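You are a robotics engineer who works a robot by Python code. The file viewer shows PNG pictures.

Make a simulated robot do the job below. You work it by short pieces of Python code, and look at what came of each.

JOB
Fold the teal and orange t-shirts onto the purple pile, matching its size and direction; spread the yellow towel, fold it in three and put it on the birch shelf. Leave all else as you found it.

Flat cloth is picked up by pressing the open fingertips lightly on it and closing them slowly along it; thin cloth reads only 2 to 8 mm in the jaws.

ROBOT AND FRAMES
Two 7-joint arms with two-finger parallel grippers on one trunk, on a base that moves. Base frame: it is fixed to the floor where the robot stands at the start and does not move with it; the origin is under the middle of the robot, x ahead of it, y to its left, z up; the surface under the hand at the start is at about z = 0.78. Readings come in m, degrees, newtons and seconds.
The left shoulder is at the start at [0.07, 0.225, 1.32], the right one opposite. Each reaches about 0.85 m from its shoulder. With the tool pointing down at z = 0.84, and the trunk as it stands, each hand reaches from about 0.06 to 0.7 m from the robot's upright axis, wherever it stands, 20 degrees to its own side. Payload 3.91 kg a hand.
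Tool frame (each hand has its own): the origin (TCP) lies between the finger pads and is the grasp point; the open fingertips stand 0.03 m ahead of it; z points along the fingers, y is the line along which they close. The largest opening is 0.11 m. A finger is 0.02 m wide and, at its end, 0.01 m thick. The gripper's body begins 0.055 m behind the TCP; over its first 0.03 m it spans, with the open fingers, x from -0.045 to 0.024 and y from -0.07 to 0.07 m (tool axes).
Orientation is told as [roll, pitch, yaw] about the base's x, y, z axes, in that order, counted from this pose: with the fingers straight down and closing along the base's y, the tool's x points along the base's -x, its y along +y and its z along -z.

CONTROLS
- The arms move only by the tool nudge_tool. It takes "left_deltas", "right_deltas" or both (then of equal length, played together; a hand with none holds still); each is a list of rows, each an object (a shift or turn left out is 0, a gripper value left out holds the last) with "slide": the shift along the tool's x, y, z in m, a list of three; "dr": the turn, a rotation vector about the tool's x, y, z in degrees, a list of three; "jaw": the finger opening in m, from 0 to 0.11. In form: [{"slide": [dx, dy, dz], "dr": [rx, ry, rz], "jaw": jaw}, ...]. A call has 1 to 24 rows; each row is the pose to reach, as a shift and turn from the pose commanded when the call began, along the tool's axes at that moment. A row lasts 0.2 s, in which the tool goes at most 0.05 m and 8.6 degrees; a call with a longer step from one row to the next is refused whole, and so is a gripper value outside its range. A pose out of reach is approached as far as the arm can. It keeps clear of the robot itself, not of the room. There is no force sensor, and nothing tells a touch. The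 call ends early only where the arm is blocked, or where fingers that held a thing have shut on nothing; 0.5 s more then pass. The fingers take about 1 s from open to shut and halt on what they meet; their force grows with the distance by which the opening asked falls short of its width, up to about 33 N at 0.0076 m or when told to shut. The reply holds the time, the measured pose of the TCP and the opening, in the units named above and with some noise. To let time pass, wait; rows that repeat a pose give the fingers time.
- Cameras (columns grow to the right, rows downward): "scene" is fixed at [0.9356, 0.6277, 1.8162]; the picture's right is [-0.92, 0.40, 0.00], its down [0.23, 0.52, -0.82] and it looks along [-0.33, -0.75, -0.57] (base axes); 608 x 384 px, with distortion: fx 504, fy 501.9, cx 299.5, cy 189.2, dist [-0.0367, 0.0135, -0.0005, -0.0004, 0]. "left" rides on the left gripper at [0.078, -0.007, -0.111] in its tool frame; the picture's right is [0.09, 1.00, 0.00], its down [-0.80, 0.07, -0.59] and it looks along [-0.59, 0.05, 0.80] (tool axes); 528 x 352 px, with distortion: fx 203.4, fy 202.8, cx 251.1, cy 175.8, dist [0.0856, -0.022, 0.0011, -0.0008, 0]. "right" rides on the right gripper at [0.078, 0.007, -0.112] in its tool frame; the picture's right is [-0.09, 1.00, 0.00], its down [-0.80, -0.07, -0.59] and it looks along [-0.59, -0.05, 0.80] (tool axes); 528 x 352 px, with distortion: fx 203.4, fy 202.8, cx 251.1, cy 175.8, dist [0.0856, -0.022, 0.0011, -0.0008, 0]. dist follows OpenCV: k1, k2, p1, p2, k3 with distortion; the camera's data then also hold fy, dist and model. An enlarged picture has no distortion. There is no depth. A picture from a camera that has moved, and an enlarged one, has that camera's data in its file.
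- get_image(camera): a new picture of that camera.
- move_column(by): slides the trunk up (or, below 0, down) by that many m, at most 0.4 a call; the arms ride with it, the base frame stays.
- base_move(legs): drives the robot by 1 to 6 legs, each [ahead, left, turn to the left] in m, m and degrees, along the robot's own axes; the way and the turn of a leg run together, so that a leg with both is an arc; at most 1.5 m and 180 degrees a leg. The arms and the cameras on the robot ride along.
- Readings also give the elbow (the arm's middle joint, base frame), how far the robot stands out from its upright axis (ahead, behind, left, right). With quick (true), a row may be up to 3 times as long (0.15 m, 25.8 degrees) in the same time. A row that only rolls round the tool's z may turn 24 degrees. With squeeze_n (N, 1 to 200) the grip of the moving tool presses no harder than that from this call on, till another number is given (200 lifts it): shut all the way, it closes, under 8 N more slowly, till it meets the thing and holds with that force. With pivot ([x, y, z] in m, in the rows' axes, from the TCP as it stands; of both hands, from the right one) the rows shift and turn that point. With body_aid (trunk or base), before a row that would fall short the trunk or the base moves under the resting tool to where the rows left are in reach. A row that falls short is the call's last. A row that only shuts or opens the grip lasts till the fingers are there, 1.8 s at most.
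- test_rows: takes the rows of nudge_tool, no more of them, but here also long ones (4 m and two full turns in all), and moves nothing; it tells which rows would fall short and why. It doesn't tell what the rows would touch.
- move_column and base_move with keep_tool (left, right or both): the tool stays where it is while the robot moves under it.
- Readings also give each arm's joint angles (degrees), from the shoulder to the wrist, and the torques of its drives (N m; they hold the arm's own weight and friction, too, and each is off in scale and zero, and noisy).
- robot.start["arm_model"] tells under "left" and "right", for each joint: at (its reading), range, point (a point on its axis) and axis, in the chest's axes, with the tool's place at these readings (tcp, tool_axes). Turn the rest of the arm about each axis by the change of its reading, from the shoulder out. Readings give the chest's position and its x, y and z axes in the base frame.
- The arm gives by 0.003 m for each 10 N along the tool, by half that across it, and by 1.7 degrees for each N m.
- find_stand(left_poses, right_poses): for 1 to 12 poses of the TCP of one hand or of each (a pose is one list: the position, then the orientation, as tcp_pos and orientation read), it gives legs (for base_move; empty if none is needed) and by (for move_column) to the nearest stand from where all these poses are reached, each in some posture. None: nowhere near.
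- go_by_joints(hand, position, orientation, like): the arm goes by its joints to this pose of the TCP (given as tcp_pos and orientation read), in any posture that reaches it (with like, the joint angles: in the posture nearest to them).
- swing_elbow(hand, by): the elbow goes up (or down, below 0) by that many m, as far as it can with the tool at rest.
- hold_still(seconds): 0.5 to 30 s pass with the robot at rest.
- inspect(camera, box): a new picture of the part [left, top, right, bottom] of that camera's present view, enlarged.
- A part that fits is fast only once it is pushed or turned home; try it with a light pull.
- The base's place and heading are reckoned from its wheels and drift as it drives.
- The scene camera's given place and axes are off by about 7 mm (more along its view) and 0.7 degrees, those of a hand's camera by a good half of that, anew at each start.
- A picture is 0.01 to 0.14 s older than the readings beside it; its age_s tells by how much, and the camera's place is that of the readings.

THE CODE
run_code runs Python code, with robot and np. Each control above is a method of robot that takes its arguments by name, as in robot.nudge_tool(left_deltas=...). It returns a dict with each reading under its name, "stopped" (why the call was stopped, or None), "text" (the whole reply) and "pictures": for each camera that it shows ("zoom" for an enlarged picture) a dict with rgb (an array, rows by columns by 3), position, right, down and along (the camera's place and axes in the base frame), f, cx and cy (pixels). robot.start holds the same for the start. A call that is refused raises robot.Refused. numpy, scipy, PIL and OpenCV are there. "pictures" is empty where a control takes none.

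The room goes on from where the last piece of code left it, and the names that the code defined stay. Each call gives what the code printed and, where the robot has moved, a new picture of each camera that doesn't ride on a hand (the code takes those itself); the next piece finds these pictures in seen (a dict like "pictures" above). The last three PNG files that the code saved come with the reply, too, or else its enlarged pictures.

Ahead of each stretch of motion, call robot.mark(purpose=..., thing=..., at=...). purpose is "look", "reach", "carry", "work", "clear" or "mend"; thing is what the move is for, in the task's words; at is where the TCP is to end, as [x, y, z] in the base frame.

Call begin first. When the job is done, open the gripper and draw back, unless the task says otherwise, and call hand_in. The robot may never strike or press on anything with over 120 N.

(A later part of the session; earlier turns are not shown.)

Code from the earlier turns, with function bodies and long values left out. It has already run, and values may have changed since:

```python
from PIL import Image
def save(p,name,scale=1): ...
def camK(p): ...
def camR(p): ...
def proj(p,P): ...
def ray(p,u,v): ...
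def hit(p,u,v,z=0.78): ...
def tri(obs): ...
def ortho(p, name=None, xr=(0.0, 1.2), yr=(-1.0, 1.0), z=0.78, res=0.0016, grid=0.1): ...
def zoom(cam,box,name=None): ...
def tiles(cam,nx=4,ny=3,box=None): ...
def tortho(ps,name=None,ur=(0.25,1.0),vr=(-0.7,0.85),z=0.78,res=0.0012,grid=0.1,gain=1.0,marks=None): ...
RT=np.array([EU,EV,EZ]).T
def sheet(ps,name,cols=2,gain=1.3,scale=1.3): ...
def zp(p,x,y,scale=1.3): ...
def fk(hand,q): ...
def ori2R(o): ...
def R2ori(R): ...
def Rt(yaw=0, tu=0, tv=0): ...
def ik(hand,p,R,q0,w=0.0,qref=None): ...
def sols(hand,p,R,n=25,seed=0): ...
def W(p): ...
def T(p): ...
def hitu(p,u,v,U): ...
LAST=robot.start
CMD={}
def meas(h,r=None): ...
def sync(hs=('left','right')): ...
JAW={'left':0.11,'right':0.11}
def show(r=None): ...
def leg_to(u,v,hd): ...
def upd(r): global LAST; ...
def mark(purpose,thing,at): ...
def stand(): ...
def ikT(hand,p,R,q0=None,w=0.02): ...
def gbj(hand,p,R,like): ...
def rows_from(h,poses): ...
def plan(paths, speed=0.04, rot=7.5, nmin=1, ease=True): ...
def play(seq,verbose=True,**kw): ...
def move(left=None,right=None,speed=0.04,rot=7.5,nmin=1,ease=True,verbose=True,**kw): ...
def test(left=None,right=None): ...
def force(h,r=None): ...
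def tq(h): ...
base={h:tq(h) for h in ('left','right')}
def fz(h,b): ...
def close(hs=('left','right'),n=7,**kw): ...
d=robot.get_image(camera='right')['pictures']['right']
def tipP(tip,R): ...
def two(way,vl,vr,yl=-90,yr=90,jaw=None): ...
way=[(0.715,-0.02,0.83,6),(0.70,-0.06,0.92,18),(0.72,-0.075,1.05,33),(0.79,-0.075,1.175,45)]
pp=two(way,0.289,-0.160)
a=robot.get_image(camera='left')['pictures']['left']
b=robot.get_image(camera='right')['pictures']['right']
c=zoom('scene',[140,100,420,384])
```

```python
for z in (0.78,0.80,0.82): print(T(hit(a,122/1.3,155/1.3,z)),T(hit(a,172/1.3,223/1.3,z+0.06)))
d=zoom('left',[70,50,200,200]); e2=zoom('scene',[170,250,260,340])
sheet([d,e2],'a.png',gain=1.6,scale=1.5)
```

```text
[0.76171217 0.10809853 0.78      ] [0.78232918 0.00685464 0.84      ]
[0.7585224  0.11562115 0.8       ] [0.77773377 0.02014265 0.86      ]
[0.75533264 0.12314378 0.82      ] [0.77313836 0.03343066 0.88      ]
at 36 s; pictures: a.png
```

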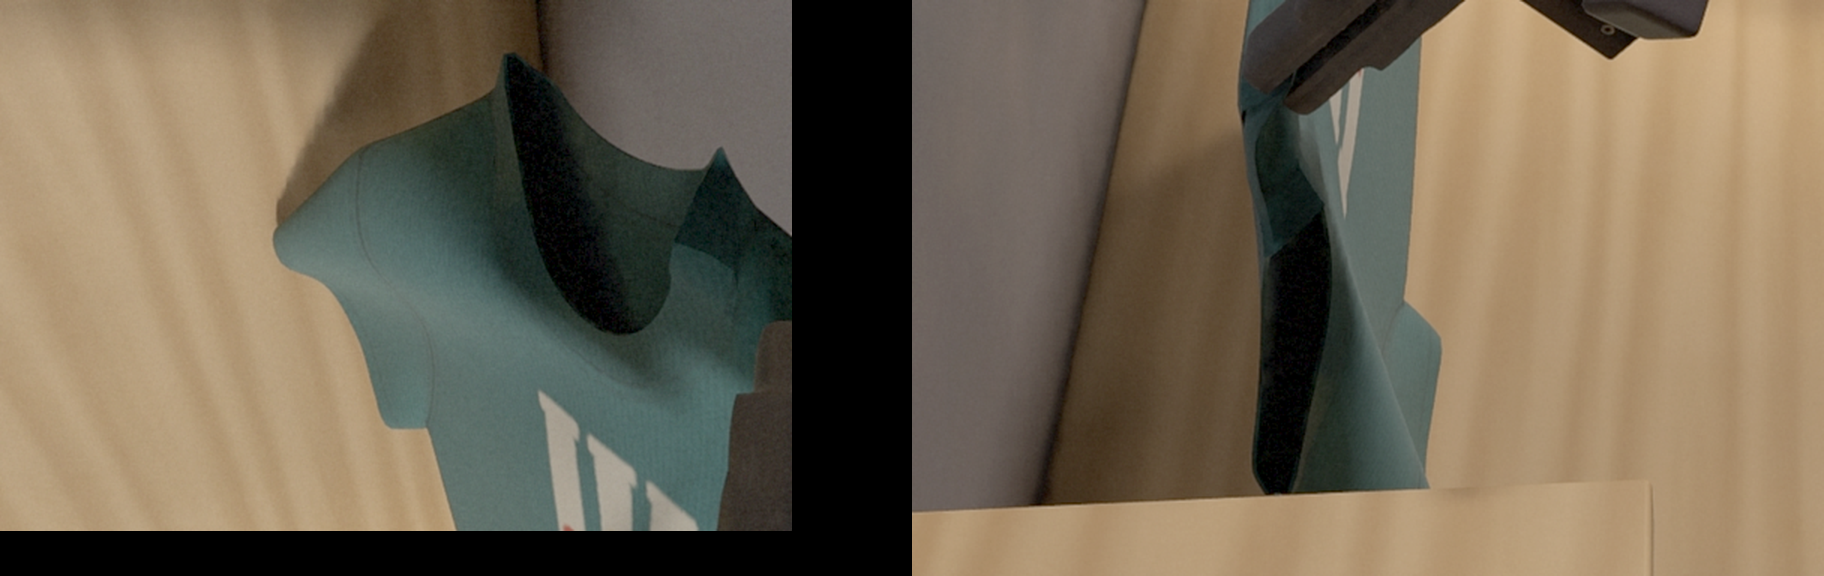

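```python
way=[(0.815,-0.075,1.205,45),(0.785,-0.075,1.18,45),(0.70,-0.075,1.09,45),(0.60,-0.075,0.99,42),(0.50,-0.075,0.885,38),(0.43,-0.075,0.82,35),(0.405,-0.075,0.805,35)]
mark('work','teal t-shirt',[0.39,0.21,0.83])
pp=two(way,0.289,-0.160)
test(**pp)
move(**pp,speed=0.033)
a=robot.get_image(camera='left')['pictures']['left']; b=robot.get_image(camera='right')['pictures']['right']
c=zoom('scene',[180,200,440,384])
sheet([a,b,c],'a.png')
```

```text
right hand would fall short: row 5, 6, 7 (row 5: the arm would meet the robot's body; short by 0.143 m and 4.0 degrees; another posture of the arm reaches the last pose; with body_aid the robot looks for a place from which the rows are in reach)
!! STOP clock: 39.9
left_tcp_pos: [0.6014, 0.0019, 0.9929]
left_orientation: [41.0, 0.1, -110.7]
left_width: 0.0033
left_joint angles: [-0.2, 25.8, -28.0, 130.4, 9.1, -82.7, -62.0]
left_joint torques: [6.88, 1.43, 3.25, 8.92, 0.55, 0.6, 0.19]
left_elbow: [0.311, 0.331, 0.996]
right_tcp_pos: [0.4561, -0.4238, 1.0086]
right_orientation: [-41.6, 0.1, 69.1]
right_width: 0.0033
right_joint angles: [4.1, -9.5, 7.9, 127.0, 61.1, -86.4, -162.8]
right_joint torques: [8.67, 0.46, -0.96, 7.94, -0.72, 0.28, -0.04]
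right_elbow: [0.151, -0.17, 0.976]
right hand out of reach, approached as far as the arm can: row 12
left tcp [0.5619 0.2144 0.9929] z-axis [ 0.66  0.   -0.75] x-axis [0. 1. 0.] w 0.0033 q [0, 26, -28, 130, 9, -83, -62] elbow [0.17 0.42 1.  ] err(mm) [174.1   0.4 163.3]
right tcp [ 0.5765 -0.2352  1.0086] z-axis [ 0.66 -0.   -0.75] x-axis [-0. -1.  0.] w 0.0033 q [4, -10, 8, 127, 61, -86, -163] elbow [ 0.2  -0.11  0.98] err(mm) [188.7  -0.2 179. ]
base [0.088 0.071] 0.4 chest z 1.2704 t 39.9 stopped None
Traceback (most recent call last):
  File "code16", line 6, in <module>
    move(**pp,speed=0.033)
    ~~~~^^^^^^^^^^^^^^^^^^
  File "code11", line 51, in move
    return play(plan(paths,speed,rot,nmin,ease),verbose,**kw)
  File "code11", line 46, in play
    print('!! STOP',r['text'][:600]); show(); sync(list(seq)); raise RuntimeError('stopped')
                                                               ^^^^^^^^^^^^^^^^^^^^^^^^^^^^^
RuntimeError: stopped
at 40 s; pictures: scene
```

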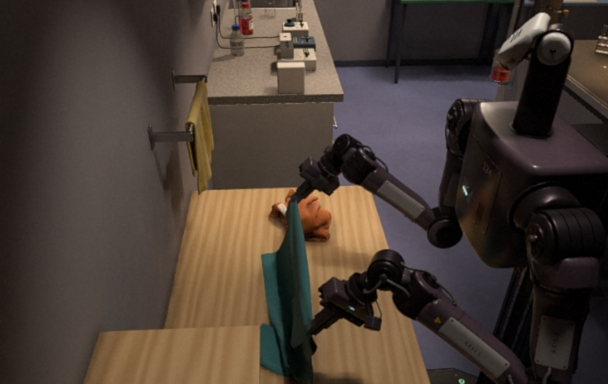

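```python
for tu,dv in ((15,-0.075),(25,-0.075),(20,-0.03),(30,0.0),(0,-0.075)):
    way=[(0.55,(-0.075*2+dv)/3,0.94,30),(0.49,(dv*2-0.075)/3,0.88,tu),(0.405,dv,0.805,tu)]
    print(tu,dv,end=' '); test(**two(way,0.289,-0.160))
a=robot.get_image(camera='left')['pictures']['left']; b=robot.get_image(camera='right')['pictures']['right']
c=zoom('scene',[180,180,440,384])
sheet([a,b,c],'a.png')
```

```text
15 -0.075 right hand would fall short: row 3 (row 3: the arm would meet the robot's body; short by 0.028 m and 0.0 degrees; another posture of the arm reaches the last pose; with body_aid the robot looks for a place from which the rows are in reach)
25 -0.075 right hand would fall short: row 3 (row 3: the arm would meet the robot's body; short by 0.112 m and 0.0 degrees; another posture of the arm reaches the last pose; with body_aid the robot looks for a place from which the rows are in reach)
20 -0.03 right hand would fall short: row 3 (row 3: the arm would meet the robot's body; short by 0.061 m and 0.0 degrees; another posture of the arm reaches the last pose; with body_aid the robot looks for a place from which the rows are in reach)
30 0.0 right hand would fall short: row 2, 3 (row 2: the arm would meet the robot's body; short by 0.03 m and 0.0 degrees; another posture of the arm reaches the last pose; with body_aid the robot looks for a place from which the rows are in reach)
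0 -0.075 every row is in reach
at 41 s; pictures: scene, a.png
```

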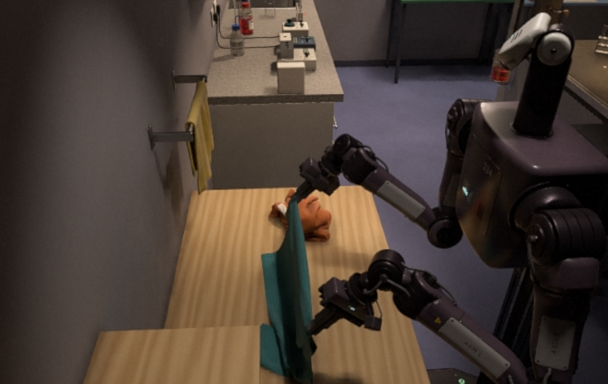

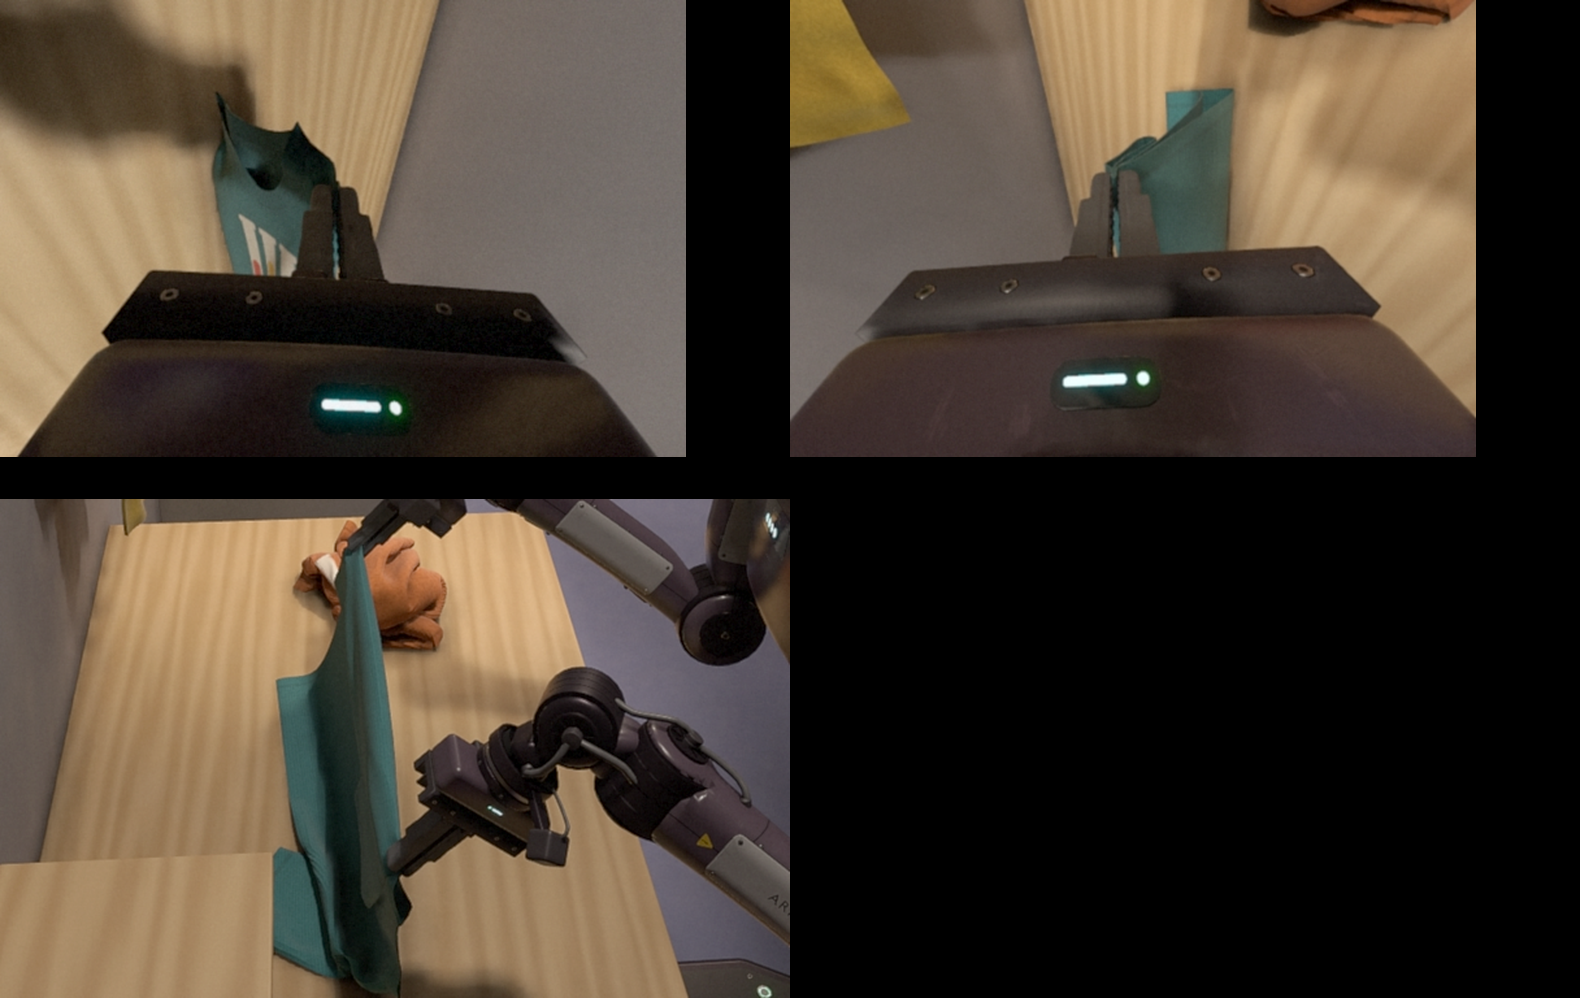

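```python
def reach_ok(**pp):
    r=test(**pp); return r['text'].startswith('every row')
mark('mend','teal t-shirt',list(CMD['right'][0]))
upd(robot.base_move(legs=[leg_to(0.05,-0.03,0)],keep_tool='both')); sync(); show()
way=[(0.55,-0.075,0.94,38),(0.49,-0.075,0.88,36),(0.43,-0.075,0.82,35),(0.40,-0.075,0.803,35)]
pp=two(way,0.289,-0.160)
if reach_ok(**pp):
    mark('work','teal t-shirt',[0.385,0.21,0.83])
    move(**pp,speed=0.033)
a=robot.get_image(camera='left')['pictures']['left']; b=robot.get_image(camera='right')['pictures']['right']
c=zoom('scene',[180,200,440,384])
sheet([a,b,c],'a.png')
```

```text
left tcp [0.5596 0.2117 0.9932] z-axis [ 0.66 -0.   -0.75] x-axis [ 0.  1. -0.] w 0.0033 q [-5, -6, 7, 126, -7, -79, -92] elbow [0.11 0.17 0.97] err(mm) [0. 0. 0.]
right tcp [ 0.5729 -0.2384  1.0089] z-axis [ 0.67 -0.   -0.74] x-axis [-0. -1.  0.] w 0.0033 q [8, 2, -18, 120, 69, -81, -142] elbow [ 0.18 -0.26  0.98] err(mm) [0. 0. 0.]
base [ 0.045 -0.033] -0.1 chest z 1.2704 t 44.2 stopped None
every row is in reach
left tcp [0.3829 0.2136 0.8275] z-axis [ 0.57 -0.   -0.82] x-axis [0. 1. 0.] w 0.0033 q [-45, -7, 9, 128, -11, -48, -90] elbow [-0.08  0.16  1.04] err(mm) [ 0.1 -0.4 -0.1]
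right tcp [ 0.3832 -0.2346  0.8275] z-axis [ 0.57  0.   -0.82] x-axis [-0. -1. -0.] w 0.0033 q [-43, 14, -11, 128, 12, -49, -84] elbow [-0.07 -0.32  1.04] err(mm) [ 0.4  0.4 -0.1]
base [ 0.045 -0.033] -0.1 chest z 1.2704 t 48.8 stopped None
at 49 s; pictures: scene, a.png
```

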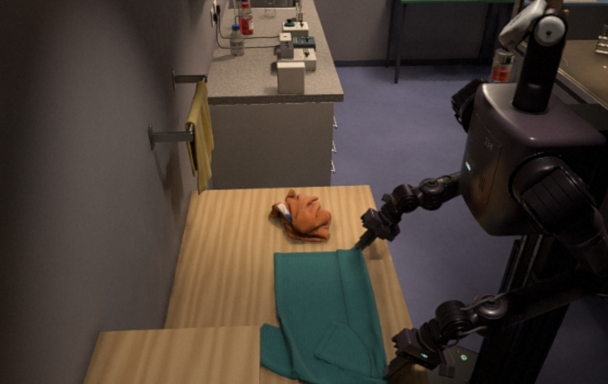

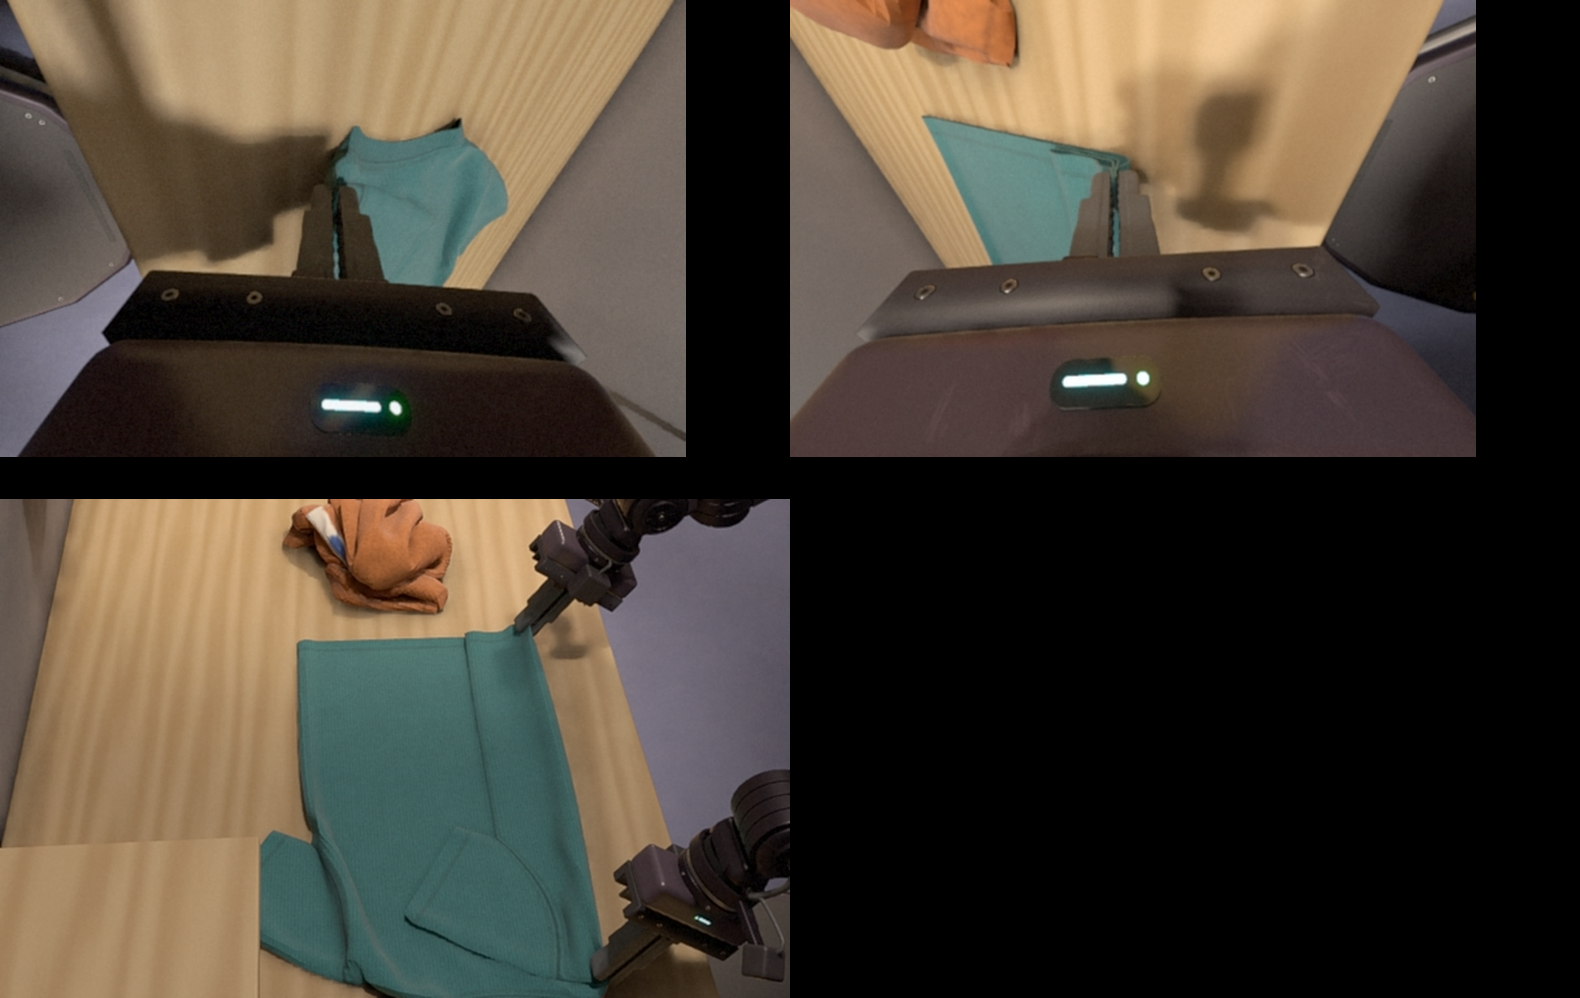

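```python
def setjaw(j,hs=('left','right'),verbose=False,**kw):
    return play({h:[(CMD[h][0],CMD[h][1],j)] for h in hs},verbose=verbose,**kw)
mark('clear','teal t-shirt',[0.37,0.21,0.87])
move(**two([(0.396,-0.075,0.799,35)],0.289,-0.160),verbose=False)
setjaw(0.025)
a=two([(0.378,-0.075,0.83,33)],0.289,-0.160,jaw=0.025); b=two([(0.43,-0.075,0.90,25),(0.57,-0.075,0.94,15)],0.289,-0.160,jaw=0.045)
pp={h:a[h]+b[h] for h in a}
if reach_ok(**pp): move(**pp)
def look(name='a.png',cams=('left','right','scene'),ur=(0.28,0.9),vr=(-0.4,0.4),res=0.001,z=0.785,grid=0.05,marks=None,gain=1.3):
    global VIEW
    VIEW={}; ims=[]
    for c in cams:
        VIEW[c]=tiles(c,4,2,[0,0,528,215]) if c!='scene' else tiles(c,3,2,[150,170,450,384])
        ims.append(tortho(VIEW[c],None,ur=ur,vr=vr,res=res,z=z,grid=grid,gain=gain,marks=marks))
    cols=2 if len(ims)>1 and ims[0].width<900 else 1
    S=Image.new('RGB',(ims[0].width*cols,ims[0].height*((len(ims)+cols-1)//cols)))
    for k,i in enumerate(ims): S.paste(i,(i.width*(k%cols),i.height*(k//cols)))
    S.save(name)
look()
```

```text
every row is in reach
left tcp [0.5636 0.2127 0.9684] z-axis [ 0.26 -0.   -0.97] x-axis [ 0.  1. -0.] w 0.0451 q [68, 54, -70, 103, -84, -23, 44] elbow [0.3  0.42 1.21] err(mm) [ 1.4 -1.3 -0.6]
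right tcp [ 0.5634 -0.2349  0.9679] z-axis [ 0.26  0.   -0.97] x-axis [ 0. -1. -0.] w 0.0451 q [11, 4, -8, 111, 11, -107, -93] elbow [ 0.2  -0.27  0.98] err(mm) [ 1.2  0.1 -1.1]
base [ 0.045 -0.033] -0.1 chest z 1.2705 t 55.7 stopped None
at 56 s; pictures: scene, a.png
```

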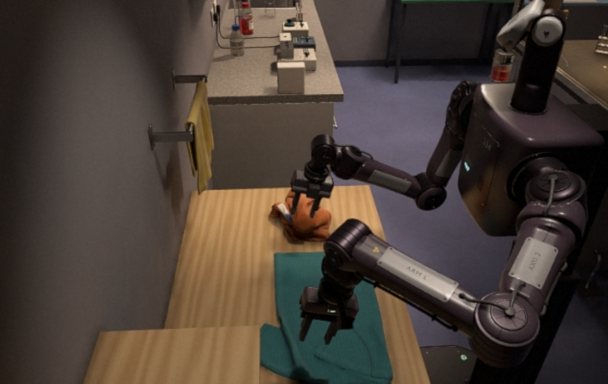

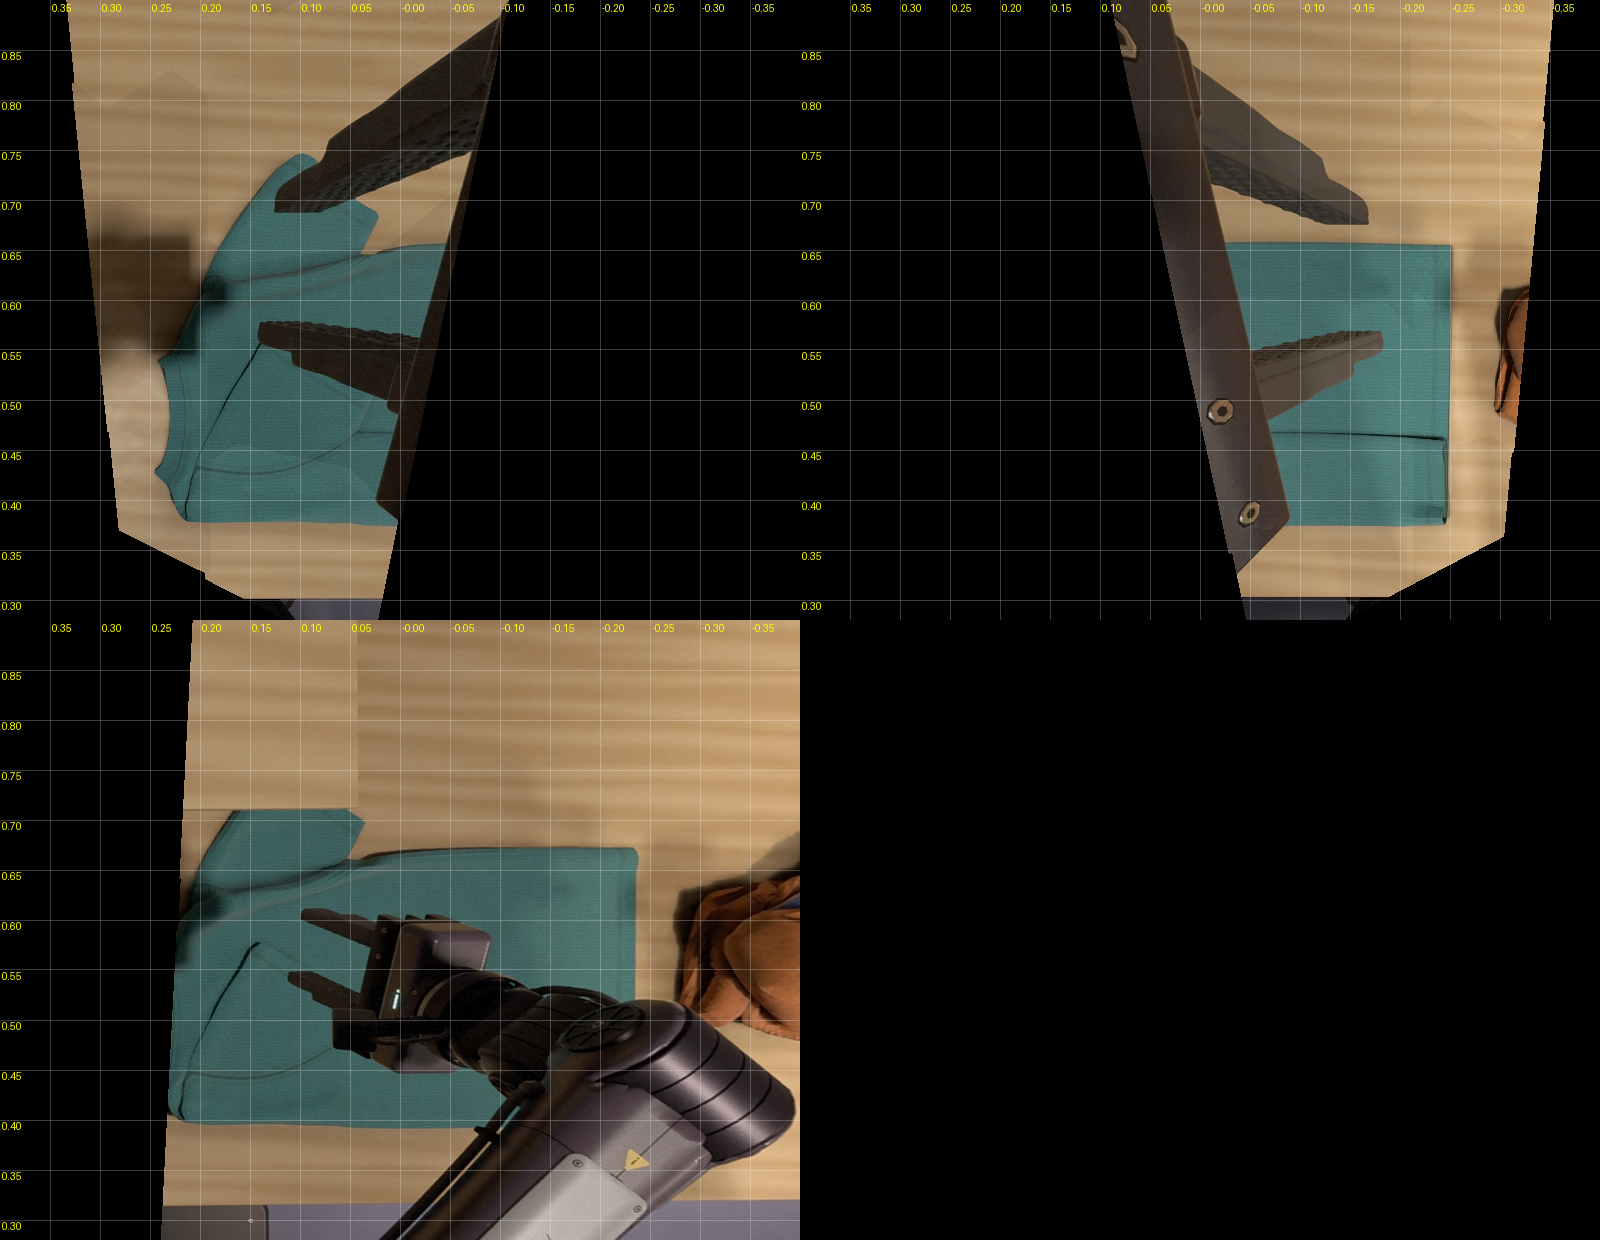

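```python
mark('reach','teal t-shirt',[0.737,0.10,0.81])
upd(robot.base_move(legs=[leg_to(0.09,-0.04,0)])); sync()
upd(robot.move_column(by=-0.04)); sync(); show()
pp=dict(left=[([0.715,0.12,0.87],Rt(-90,0),0.038),([0.735,0.102,0.828],Rt(-90,-2),None)],right=[([0.645,-0.234,0.87],Rt(90,0),0.036),([0.651,-0.234,0.828],Rt(90,-2),None)])
if reach_ok(**pp): move(**pp)
def tips(h,r=None):
    r=r or LAST; p,R=meas(h,r); w=r[h+'_width']/2
    return [p+R@np.array([sx*0.01,sy*w,0.03]) for sy in (-1,1) for sx in (-1,1)]
def closeup(name='a.png',hs=('left','right'),z=0.784,half=0.09,res=0.0003):
    ims=[]
    for h in hs:
        p=meas(h)[0]; t=tiles(h,2,2,[100,20,410,215])
        ims.append(tortho(t,None,ur=(p[0]-half,p[0]+half),vr=(p[1]-half,p[1]+half),res=res,z=z,grid=0.02,gain=1.6,marks=tips(h)))
    S=Image.new('RGB',(sum(i.width for i in ims),ims[0].height))
    for k,i in enumerate(ims): S.paste(i,(i.width*k,0))
    S.save(name)
closeup()
```

```text
left tcp [0.6084 0.2055 0.9289] z-axis [ 0.26  0.   -0.97] x-axis [-0.  1.  0.] w 0.0451 q [68, 54, -70, 103, -84, -23, 44] elbow [0.34 0.42 1.17] err(mm) [0. 0. 0.]
right tcp [ 0.6092 -0.2425  0.9289] z-axis [ 0.26  0.   -0.97] x-axis [ 0.01 -1.   -0.  ] w 0.0451 q [12, 4, -8, 111, 11, -107, -93] elbow [ 0.24 -0.28  0.94] err(mm) [0. 0. 0.]
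base [ 0.096 -0.038] 0.1 chest z 1.2303 t 58.4 stopped None
every row is in reach
left tcp [0.738  0.1001 0.8269] z-axis [-0.03  0.   -1.  ] x-axis [0. 1. 0.] w 0.0381 q [79, -8, -135, 13, -67, 39, 32] elbow [0.45 0.13 1.16] err(mm) [ 3.  -1.9 -1.1]
right tcp [ 0.6504 -0.2342  0.8278] z-axis [-0.03  0.01 -1.  ] x-axis [-0.   -1.   -0.01] w 0.0363 q [23, 0, -6, 80, 10, -104, -94] elbow [ 0.3  -0.26  0.96] err(mm) [-0.6 -0.2 -0.2]
base [ 0.096 -0.038] 0.1 chest z 1.2313 t 61.1 stopped None
at 61 s; pictures: scene, a.png
```

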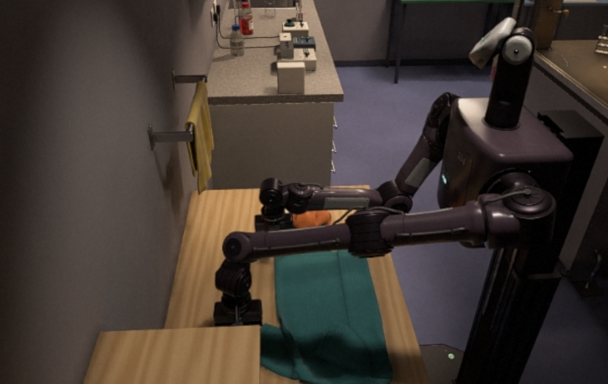

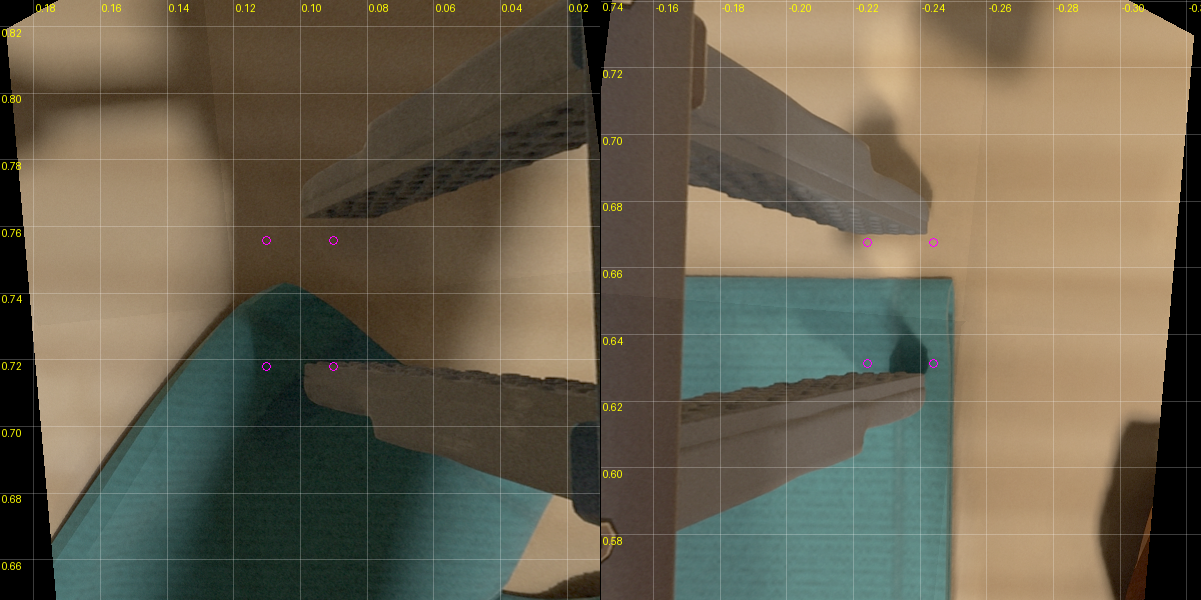

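```python
def pinch(spec,n=7,zc=None,**kw):
    # spec: hand -> direction (table axes) toward the finger that stays still, or None
    seq={}
    for h,d in spec.items():
        p,R=CMD[h]; j0=JAW[h]; d=np.zeros(3) if d is None else np.array(d,float)
        s=[]
        for i in range(n+3):
            j=max(0,j0*(1-(i+1)/n)); f=np.clip((i+0.2)/n,0,1)
            s.append((p+d*f*(j0-0.005)/2+np.array([0,0,-0.00012*(i%2)]),R,j))
        seq[h]=s
    return play(seq,**kw)
base={h:tq(h) for h in ('left','right')}
move(left=[([0.733,0.103,0.8085],None,None)],right=[([0.653,-0.234,0.8085],None,None)],speed=0.008)
print({h:fz(h,base[h]) for h in base})
pinch({'left':[-1,0,0],'right':[-1,0,0]})
def handpics(name='a.png',extra=None,box=(170,90,350,210)):
    a=zoom('left',list(box)); b=zoom('right',list(box)); 
    c=robot.get_image(camera='left')['pictures']['left']; d=robot.get_image(camera='right')['pictures']['right']
    sheet([a,b,c,d]+([zoom('scene',extra)] if extra else []),name,gain=1.6,scale=1.1,cols=2)
handpics()
```

```text
left tcp [0.7361 0.1012 0.8108] z-axis [-0.03 -0.   -1.  ] x-axis [ 0.  1. -0.] w 0.0381 q [79, -7, -139, 17, -61, 41, 38] elbow [0.45 0.14 1.16] err(mm) [ 3.1 -1.8  2.3]
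right tcp [ 0.652  -0.2338  0.8118] z-axis [-0.03  0.01 -1.  ] x-axis [-0.   -1.   -0.01] w 0.0363 q [23, -1, -6, 77, 10, -102, -94] elbow [ 0.3  -0.26  0.96] err(mm) [-1.   0.2  3.3]
base [ 0.096 -0.038] 0.1 chest z 1.2308 t 62.2 stopped None
{'left': 7.307170525693923, 'right': 5.056516427402347}
left tcp [0.7195 0.1015 0.8114] z-axis [-0.03 -0.   -1.  ] x-axis [-0.  1.  0.] w 0.0022 q [83, 2, -124, 32, -64, 25, 38] elbow [0.46 0.18 1.18] err(mm) [ 3.  -1.5  3. ]
right tcp [ 0.6387 -0.2337  0.8122] z-axis [-0.03  0.   -1.  ] x-axis [-0. -1. -0.] w 0.0022 q [20, 0, -6, 81, 10, -102, -94] elbow [ 0.29 -0.26  0.96] err(mm) [1.2 0.3 3.8]
base [ 0.096 -0.038] 0.1 chest z 1.2313 t 64.8 stopped None
at 65 s; pictures: scene, a.png
```

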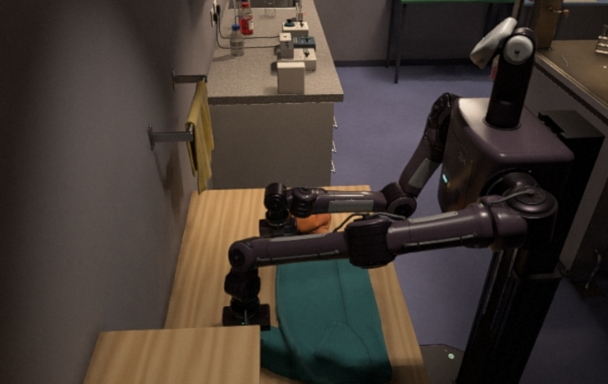

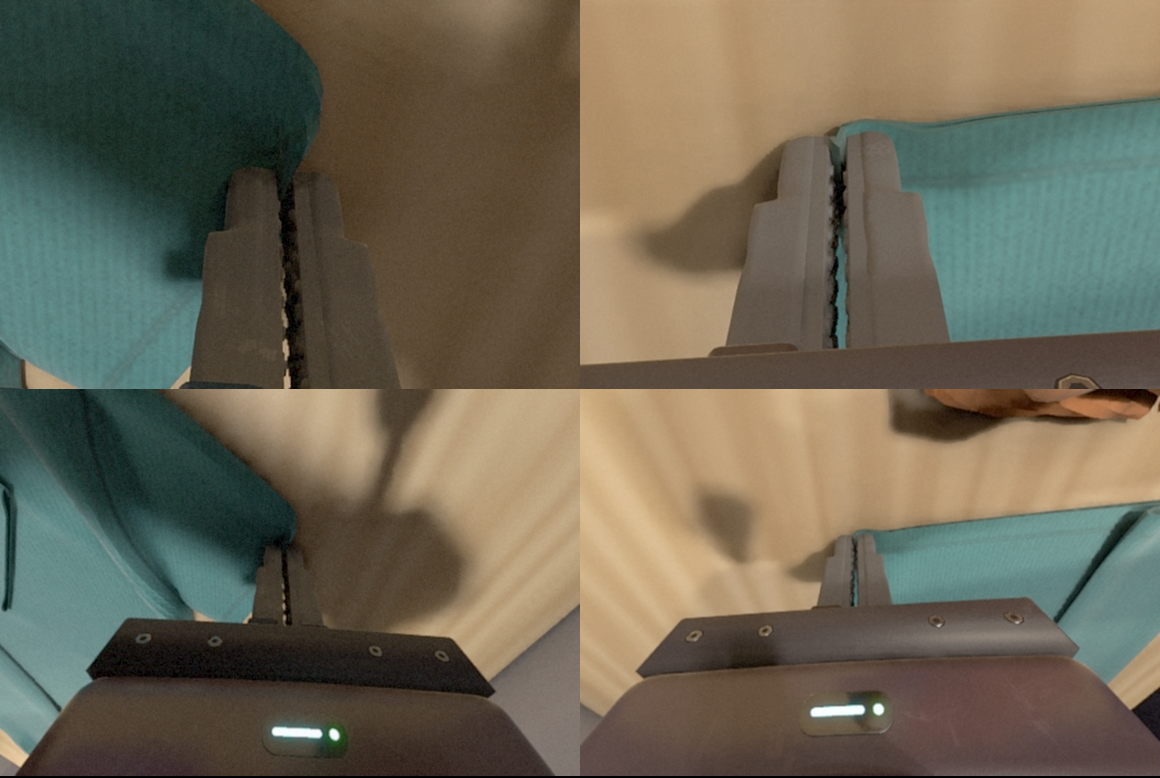

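```python
def arc(u0,uf,v,yaw,zend,tend=40,k=0.85,slack=0.0,back=0.006,z0=0.783,t0=0,n=8,v1=None):
    out=[]; r=u0-uf; sg=np.sign(r); v1=v if v1 is None else v1
    for i in range(1,n+1):
        f=i/n; th=np.pi*f; rr=abs(r)+slack*min(1,2*f)-back*f
        R=Rt(yaw,t0+(tend-t0)*f)
        out.append((tipP([uf+sg*rr*np.cos(th),v+(v1-v)*f,z0+k*rr*np.sin(th)+(zend-z0)*f],R),R,None))
    return out
pp=dict(left=arc(0.718,0.582,0.103,-90,0.806,slack=0.012,back=0.008,t0=-2),right=arc(0.638,0.582,-0.234,90,0.798,back=0.004,t0=-2,k=0.95))
if reach_ok(**pp):
    mark('work','teal t-shirt',pp['left'][-1][0])
    move(**pp,speed=0.028)
a=robot.get_image(camera='left')['pictures']['left']; b=robot.get_image(camera='right')['pictures']['right']
c=zoom('scene',[220,220,420,384])
sheet([a,b,c],'a.png')
```

```text
every row is in reach
left tcp [0.4217 0.1028 0.8289] z-axis [ 0.64 -0.   -0.76] x-axis [0. 1. 0.] w 0.0019 q [82, 28, -133, 131, -68, -74, 105] elbow [0.43 0.31 1.18] err(mm) [-1.  -0.2 -0.1]
right tcp [ 0.5098 -0.2338  0.8221] z-axis [ 0.64 -0.   -0.77] x-axis [-0. -1.  0.] w 0.0022 q [-30, 8, -12, 125, 14, -55, -90] elbow [ 0.03 -0.3   0.96] err(mm) [-1.   0.2  1.1]
base [ 0.096 -0.038] 0.1 chest z 1.2298 t 69.4 stopped None
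at 69 s; pictures: scene, a.png
```

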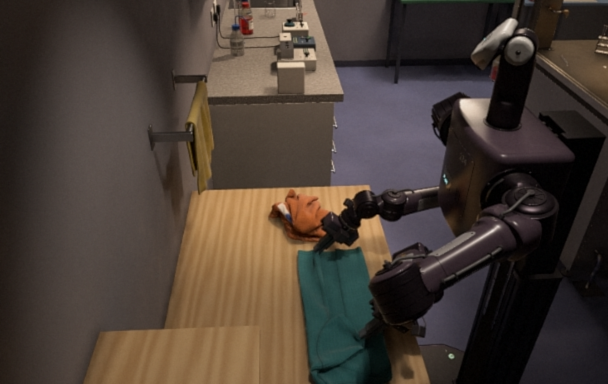

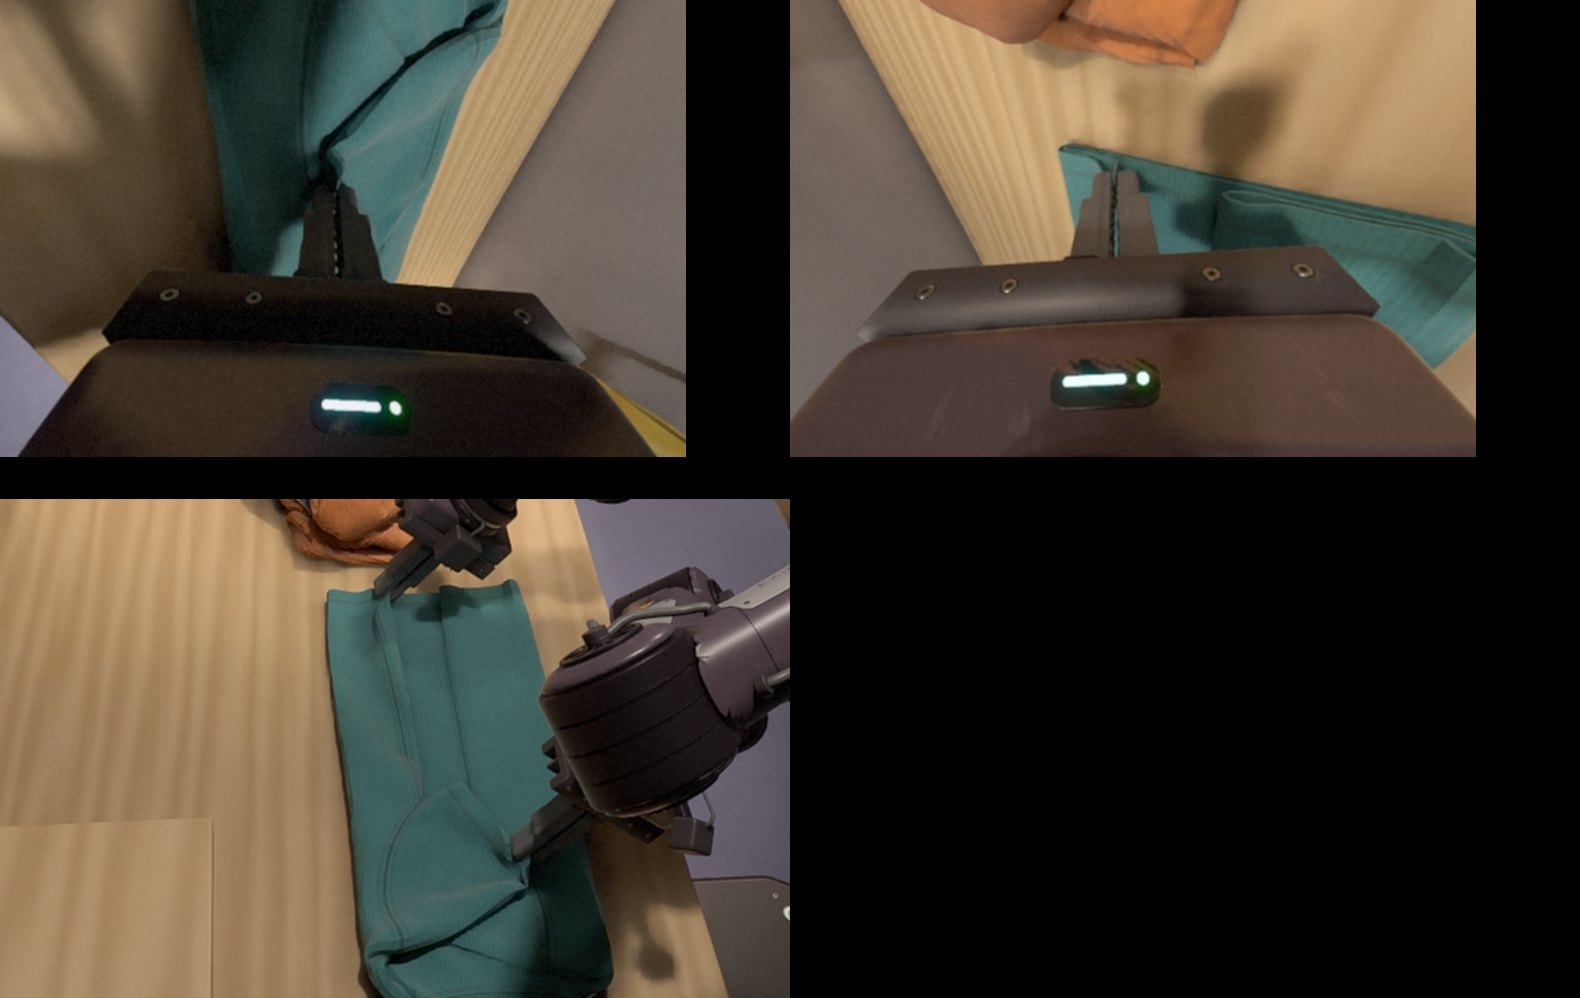

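```python
mark('clear','teal t-shirt',[0.48,-0.23,0.9])
def shift(h,d,R=None,j=None):
    return (CMD[h][0]+np.array(d),R,j)
move(left=[shift('left',[0,0,0.002],None,0.02)],right=[shift('right',[0,0,0.004],None,0.02)],nmin=3,verbose=False)
pp=dict(left=[shift('left',[-0.022,0,0.03],None,0.022),([0.45,0.06,0.95],Rt(-80,25),0.036)],right=[shift('right',[-0.022,0,0.03],None,0.022),([0.45,-0.27,0.92],Rt(65,25),0.036)])
if reach_ok(**pp): move(**pp)
look(ur=(0.28,0.75),vr=(-0.4,0.35))
```

```text
every row is in reach
!! STOP clock: 73.6
left_tcp_pos: [0.4125, -0.0569, 0.9058]
left_orientation: [32.9, -2.1, -106.7]
left_width: 0.0311
left_joint angles: [-18.3, 19.5, -15.0, 143.8, -84.5, -90.4, 23.4]
left_joint torques: [1.89, 0.34, 1.05, 7.9, 0.46, -0.1, 0.19]
left_elbow: [0.186, 0.229, 0.955]
left hand out of reach, approached as far as the arm can: row 4 (row 4: joint 4, 5 at its end (1 is at the shoulder); short by 0.019 m and 3.0 degrees)
right_tcp_pos: [0.3391, -0.3943, 0.9061]
right_orientation: [-29.8, -7.1, 55.4]
right_width: 0.0307
right_joint angles: [-27.4, 22.1, -19.8, 142.3, 40.0, -79.9, -85.2]
right_j
left tcp [0.406  0.0926 0.9058] z-axis [ 0.54  0.01 -0.84] x-axis [-0.07  1.   -0.04] w 0.0311 q [-18, 20, -15, 144, -84, -90, 23] elbow [0.09 0.28 0.96] err(mm) [-44.   32.6 -44.2]
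right tcp [ 0.4566 -0.249   0.9061] z-axis [ 0.51 -0.02 -0.86] x-axis [-0.24 -0.96 -0.12] w 0.0307 q [-27, 22, -20, 142, 40, -80, -85] elbow [ 0.05 -0.37  0.97] err(mm) [  6.6  21.  -13.9]
base [ 0.096 -0.038] 0.1 chest z 1.2305 t 73.6 stopped None
Traceback (most recent call last):
  File "code23", line 7, in <module>
    if reach_ok(**pp): move(**pp)
                       ~~~~^^^^^^
  File "code11", line 51, in move
    return play(plan(paths,speed,rot,nmin,ease),verbose,**kw)
  File "code11", line 46, in play
    print('!! STOP',r['text'][:600]); show(); sync(list(seq)); raise RuntimeError('stopped')
                                                               ^^^^^^^^^^^^^^^^^^^^^^^^^^^^^
RuntimeError: stopped
at 74 s; pictures: scene
```

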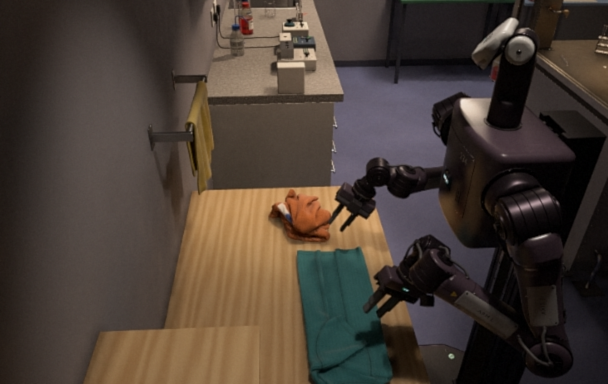

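```python
JAW['left']=JAW['right']=0.031
look(ur=(0.28,0.75),vr=(-0.4,0.35))
def P6(p,R): return [float(x) for x in np.r_[W(p),R2ori(RT@R)]]
```

```text
at 74 s; pictures: a.png
```

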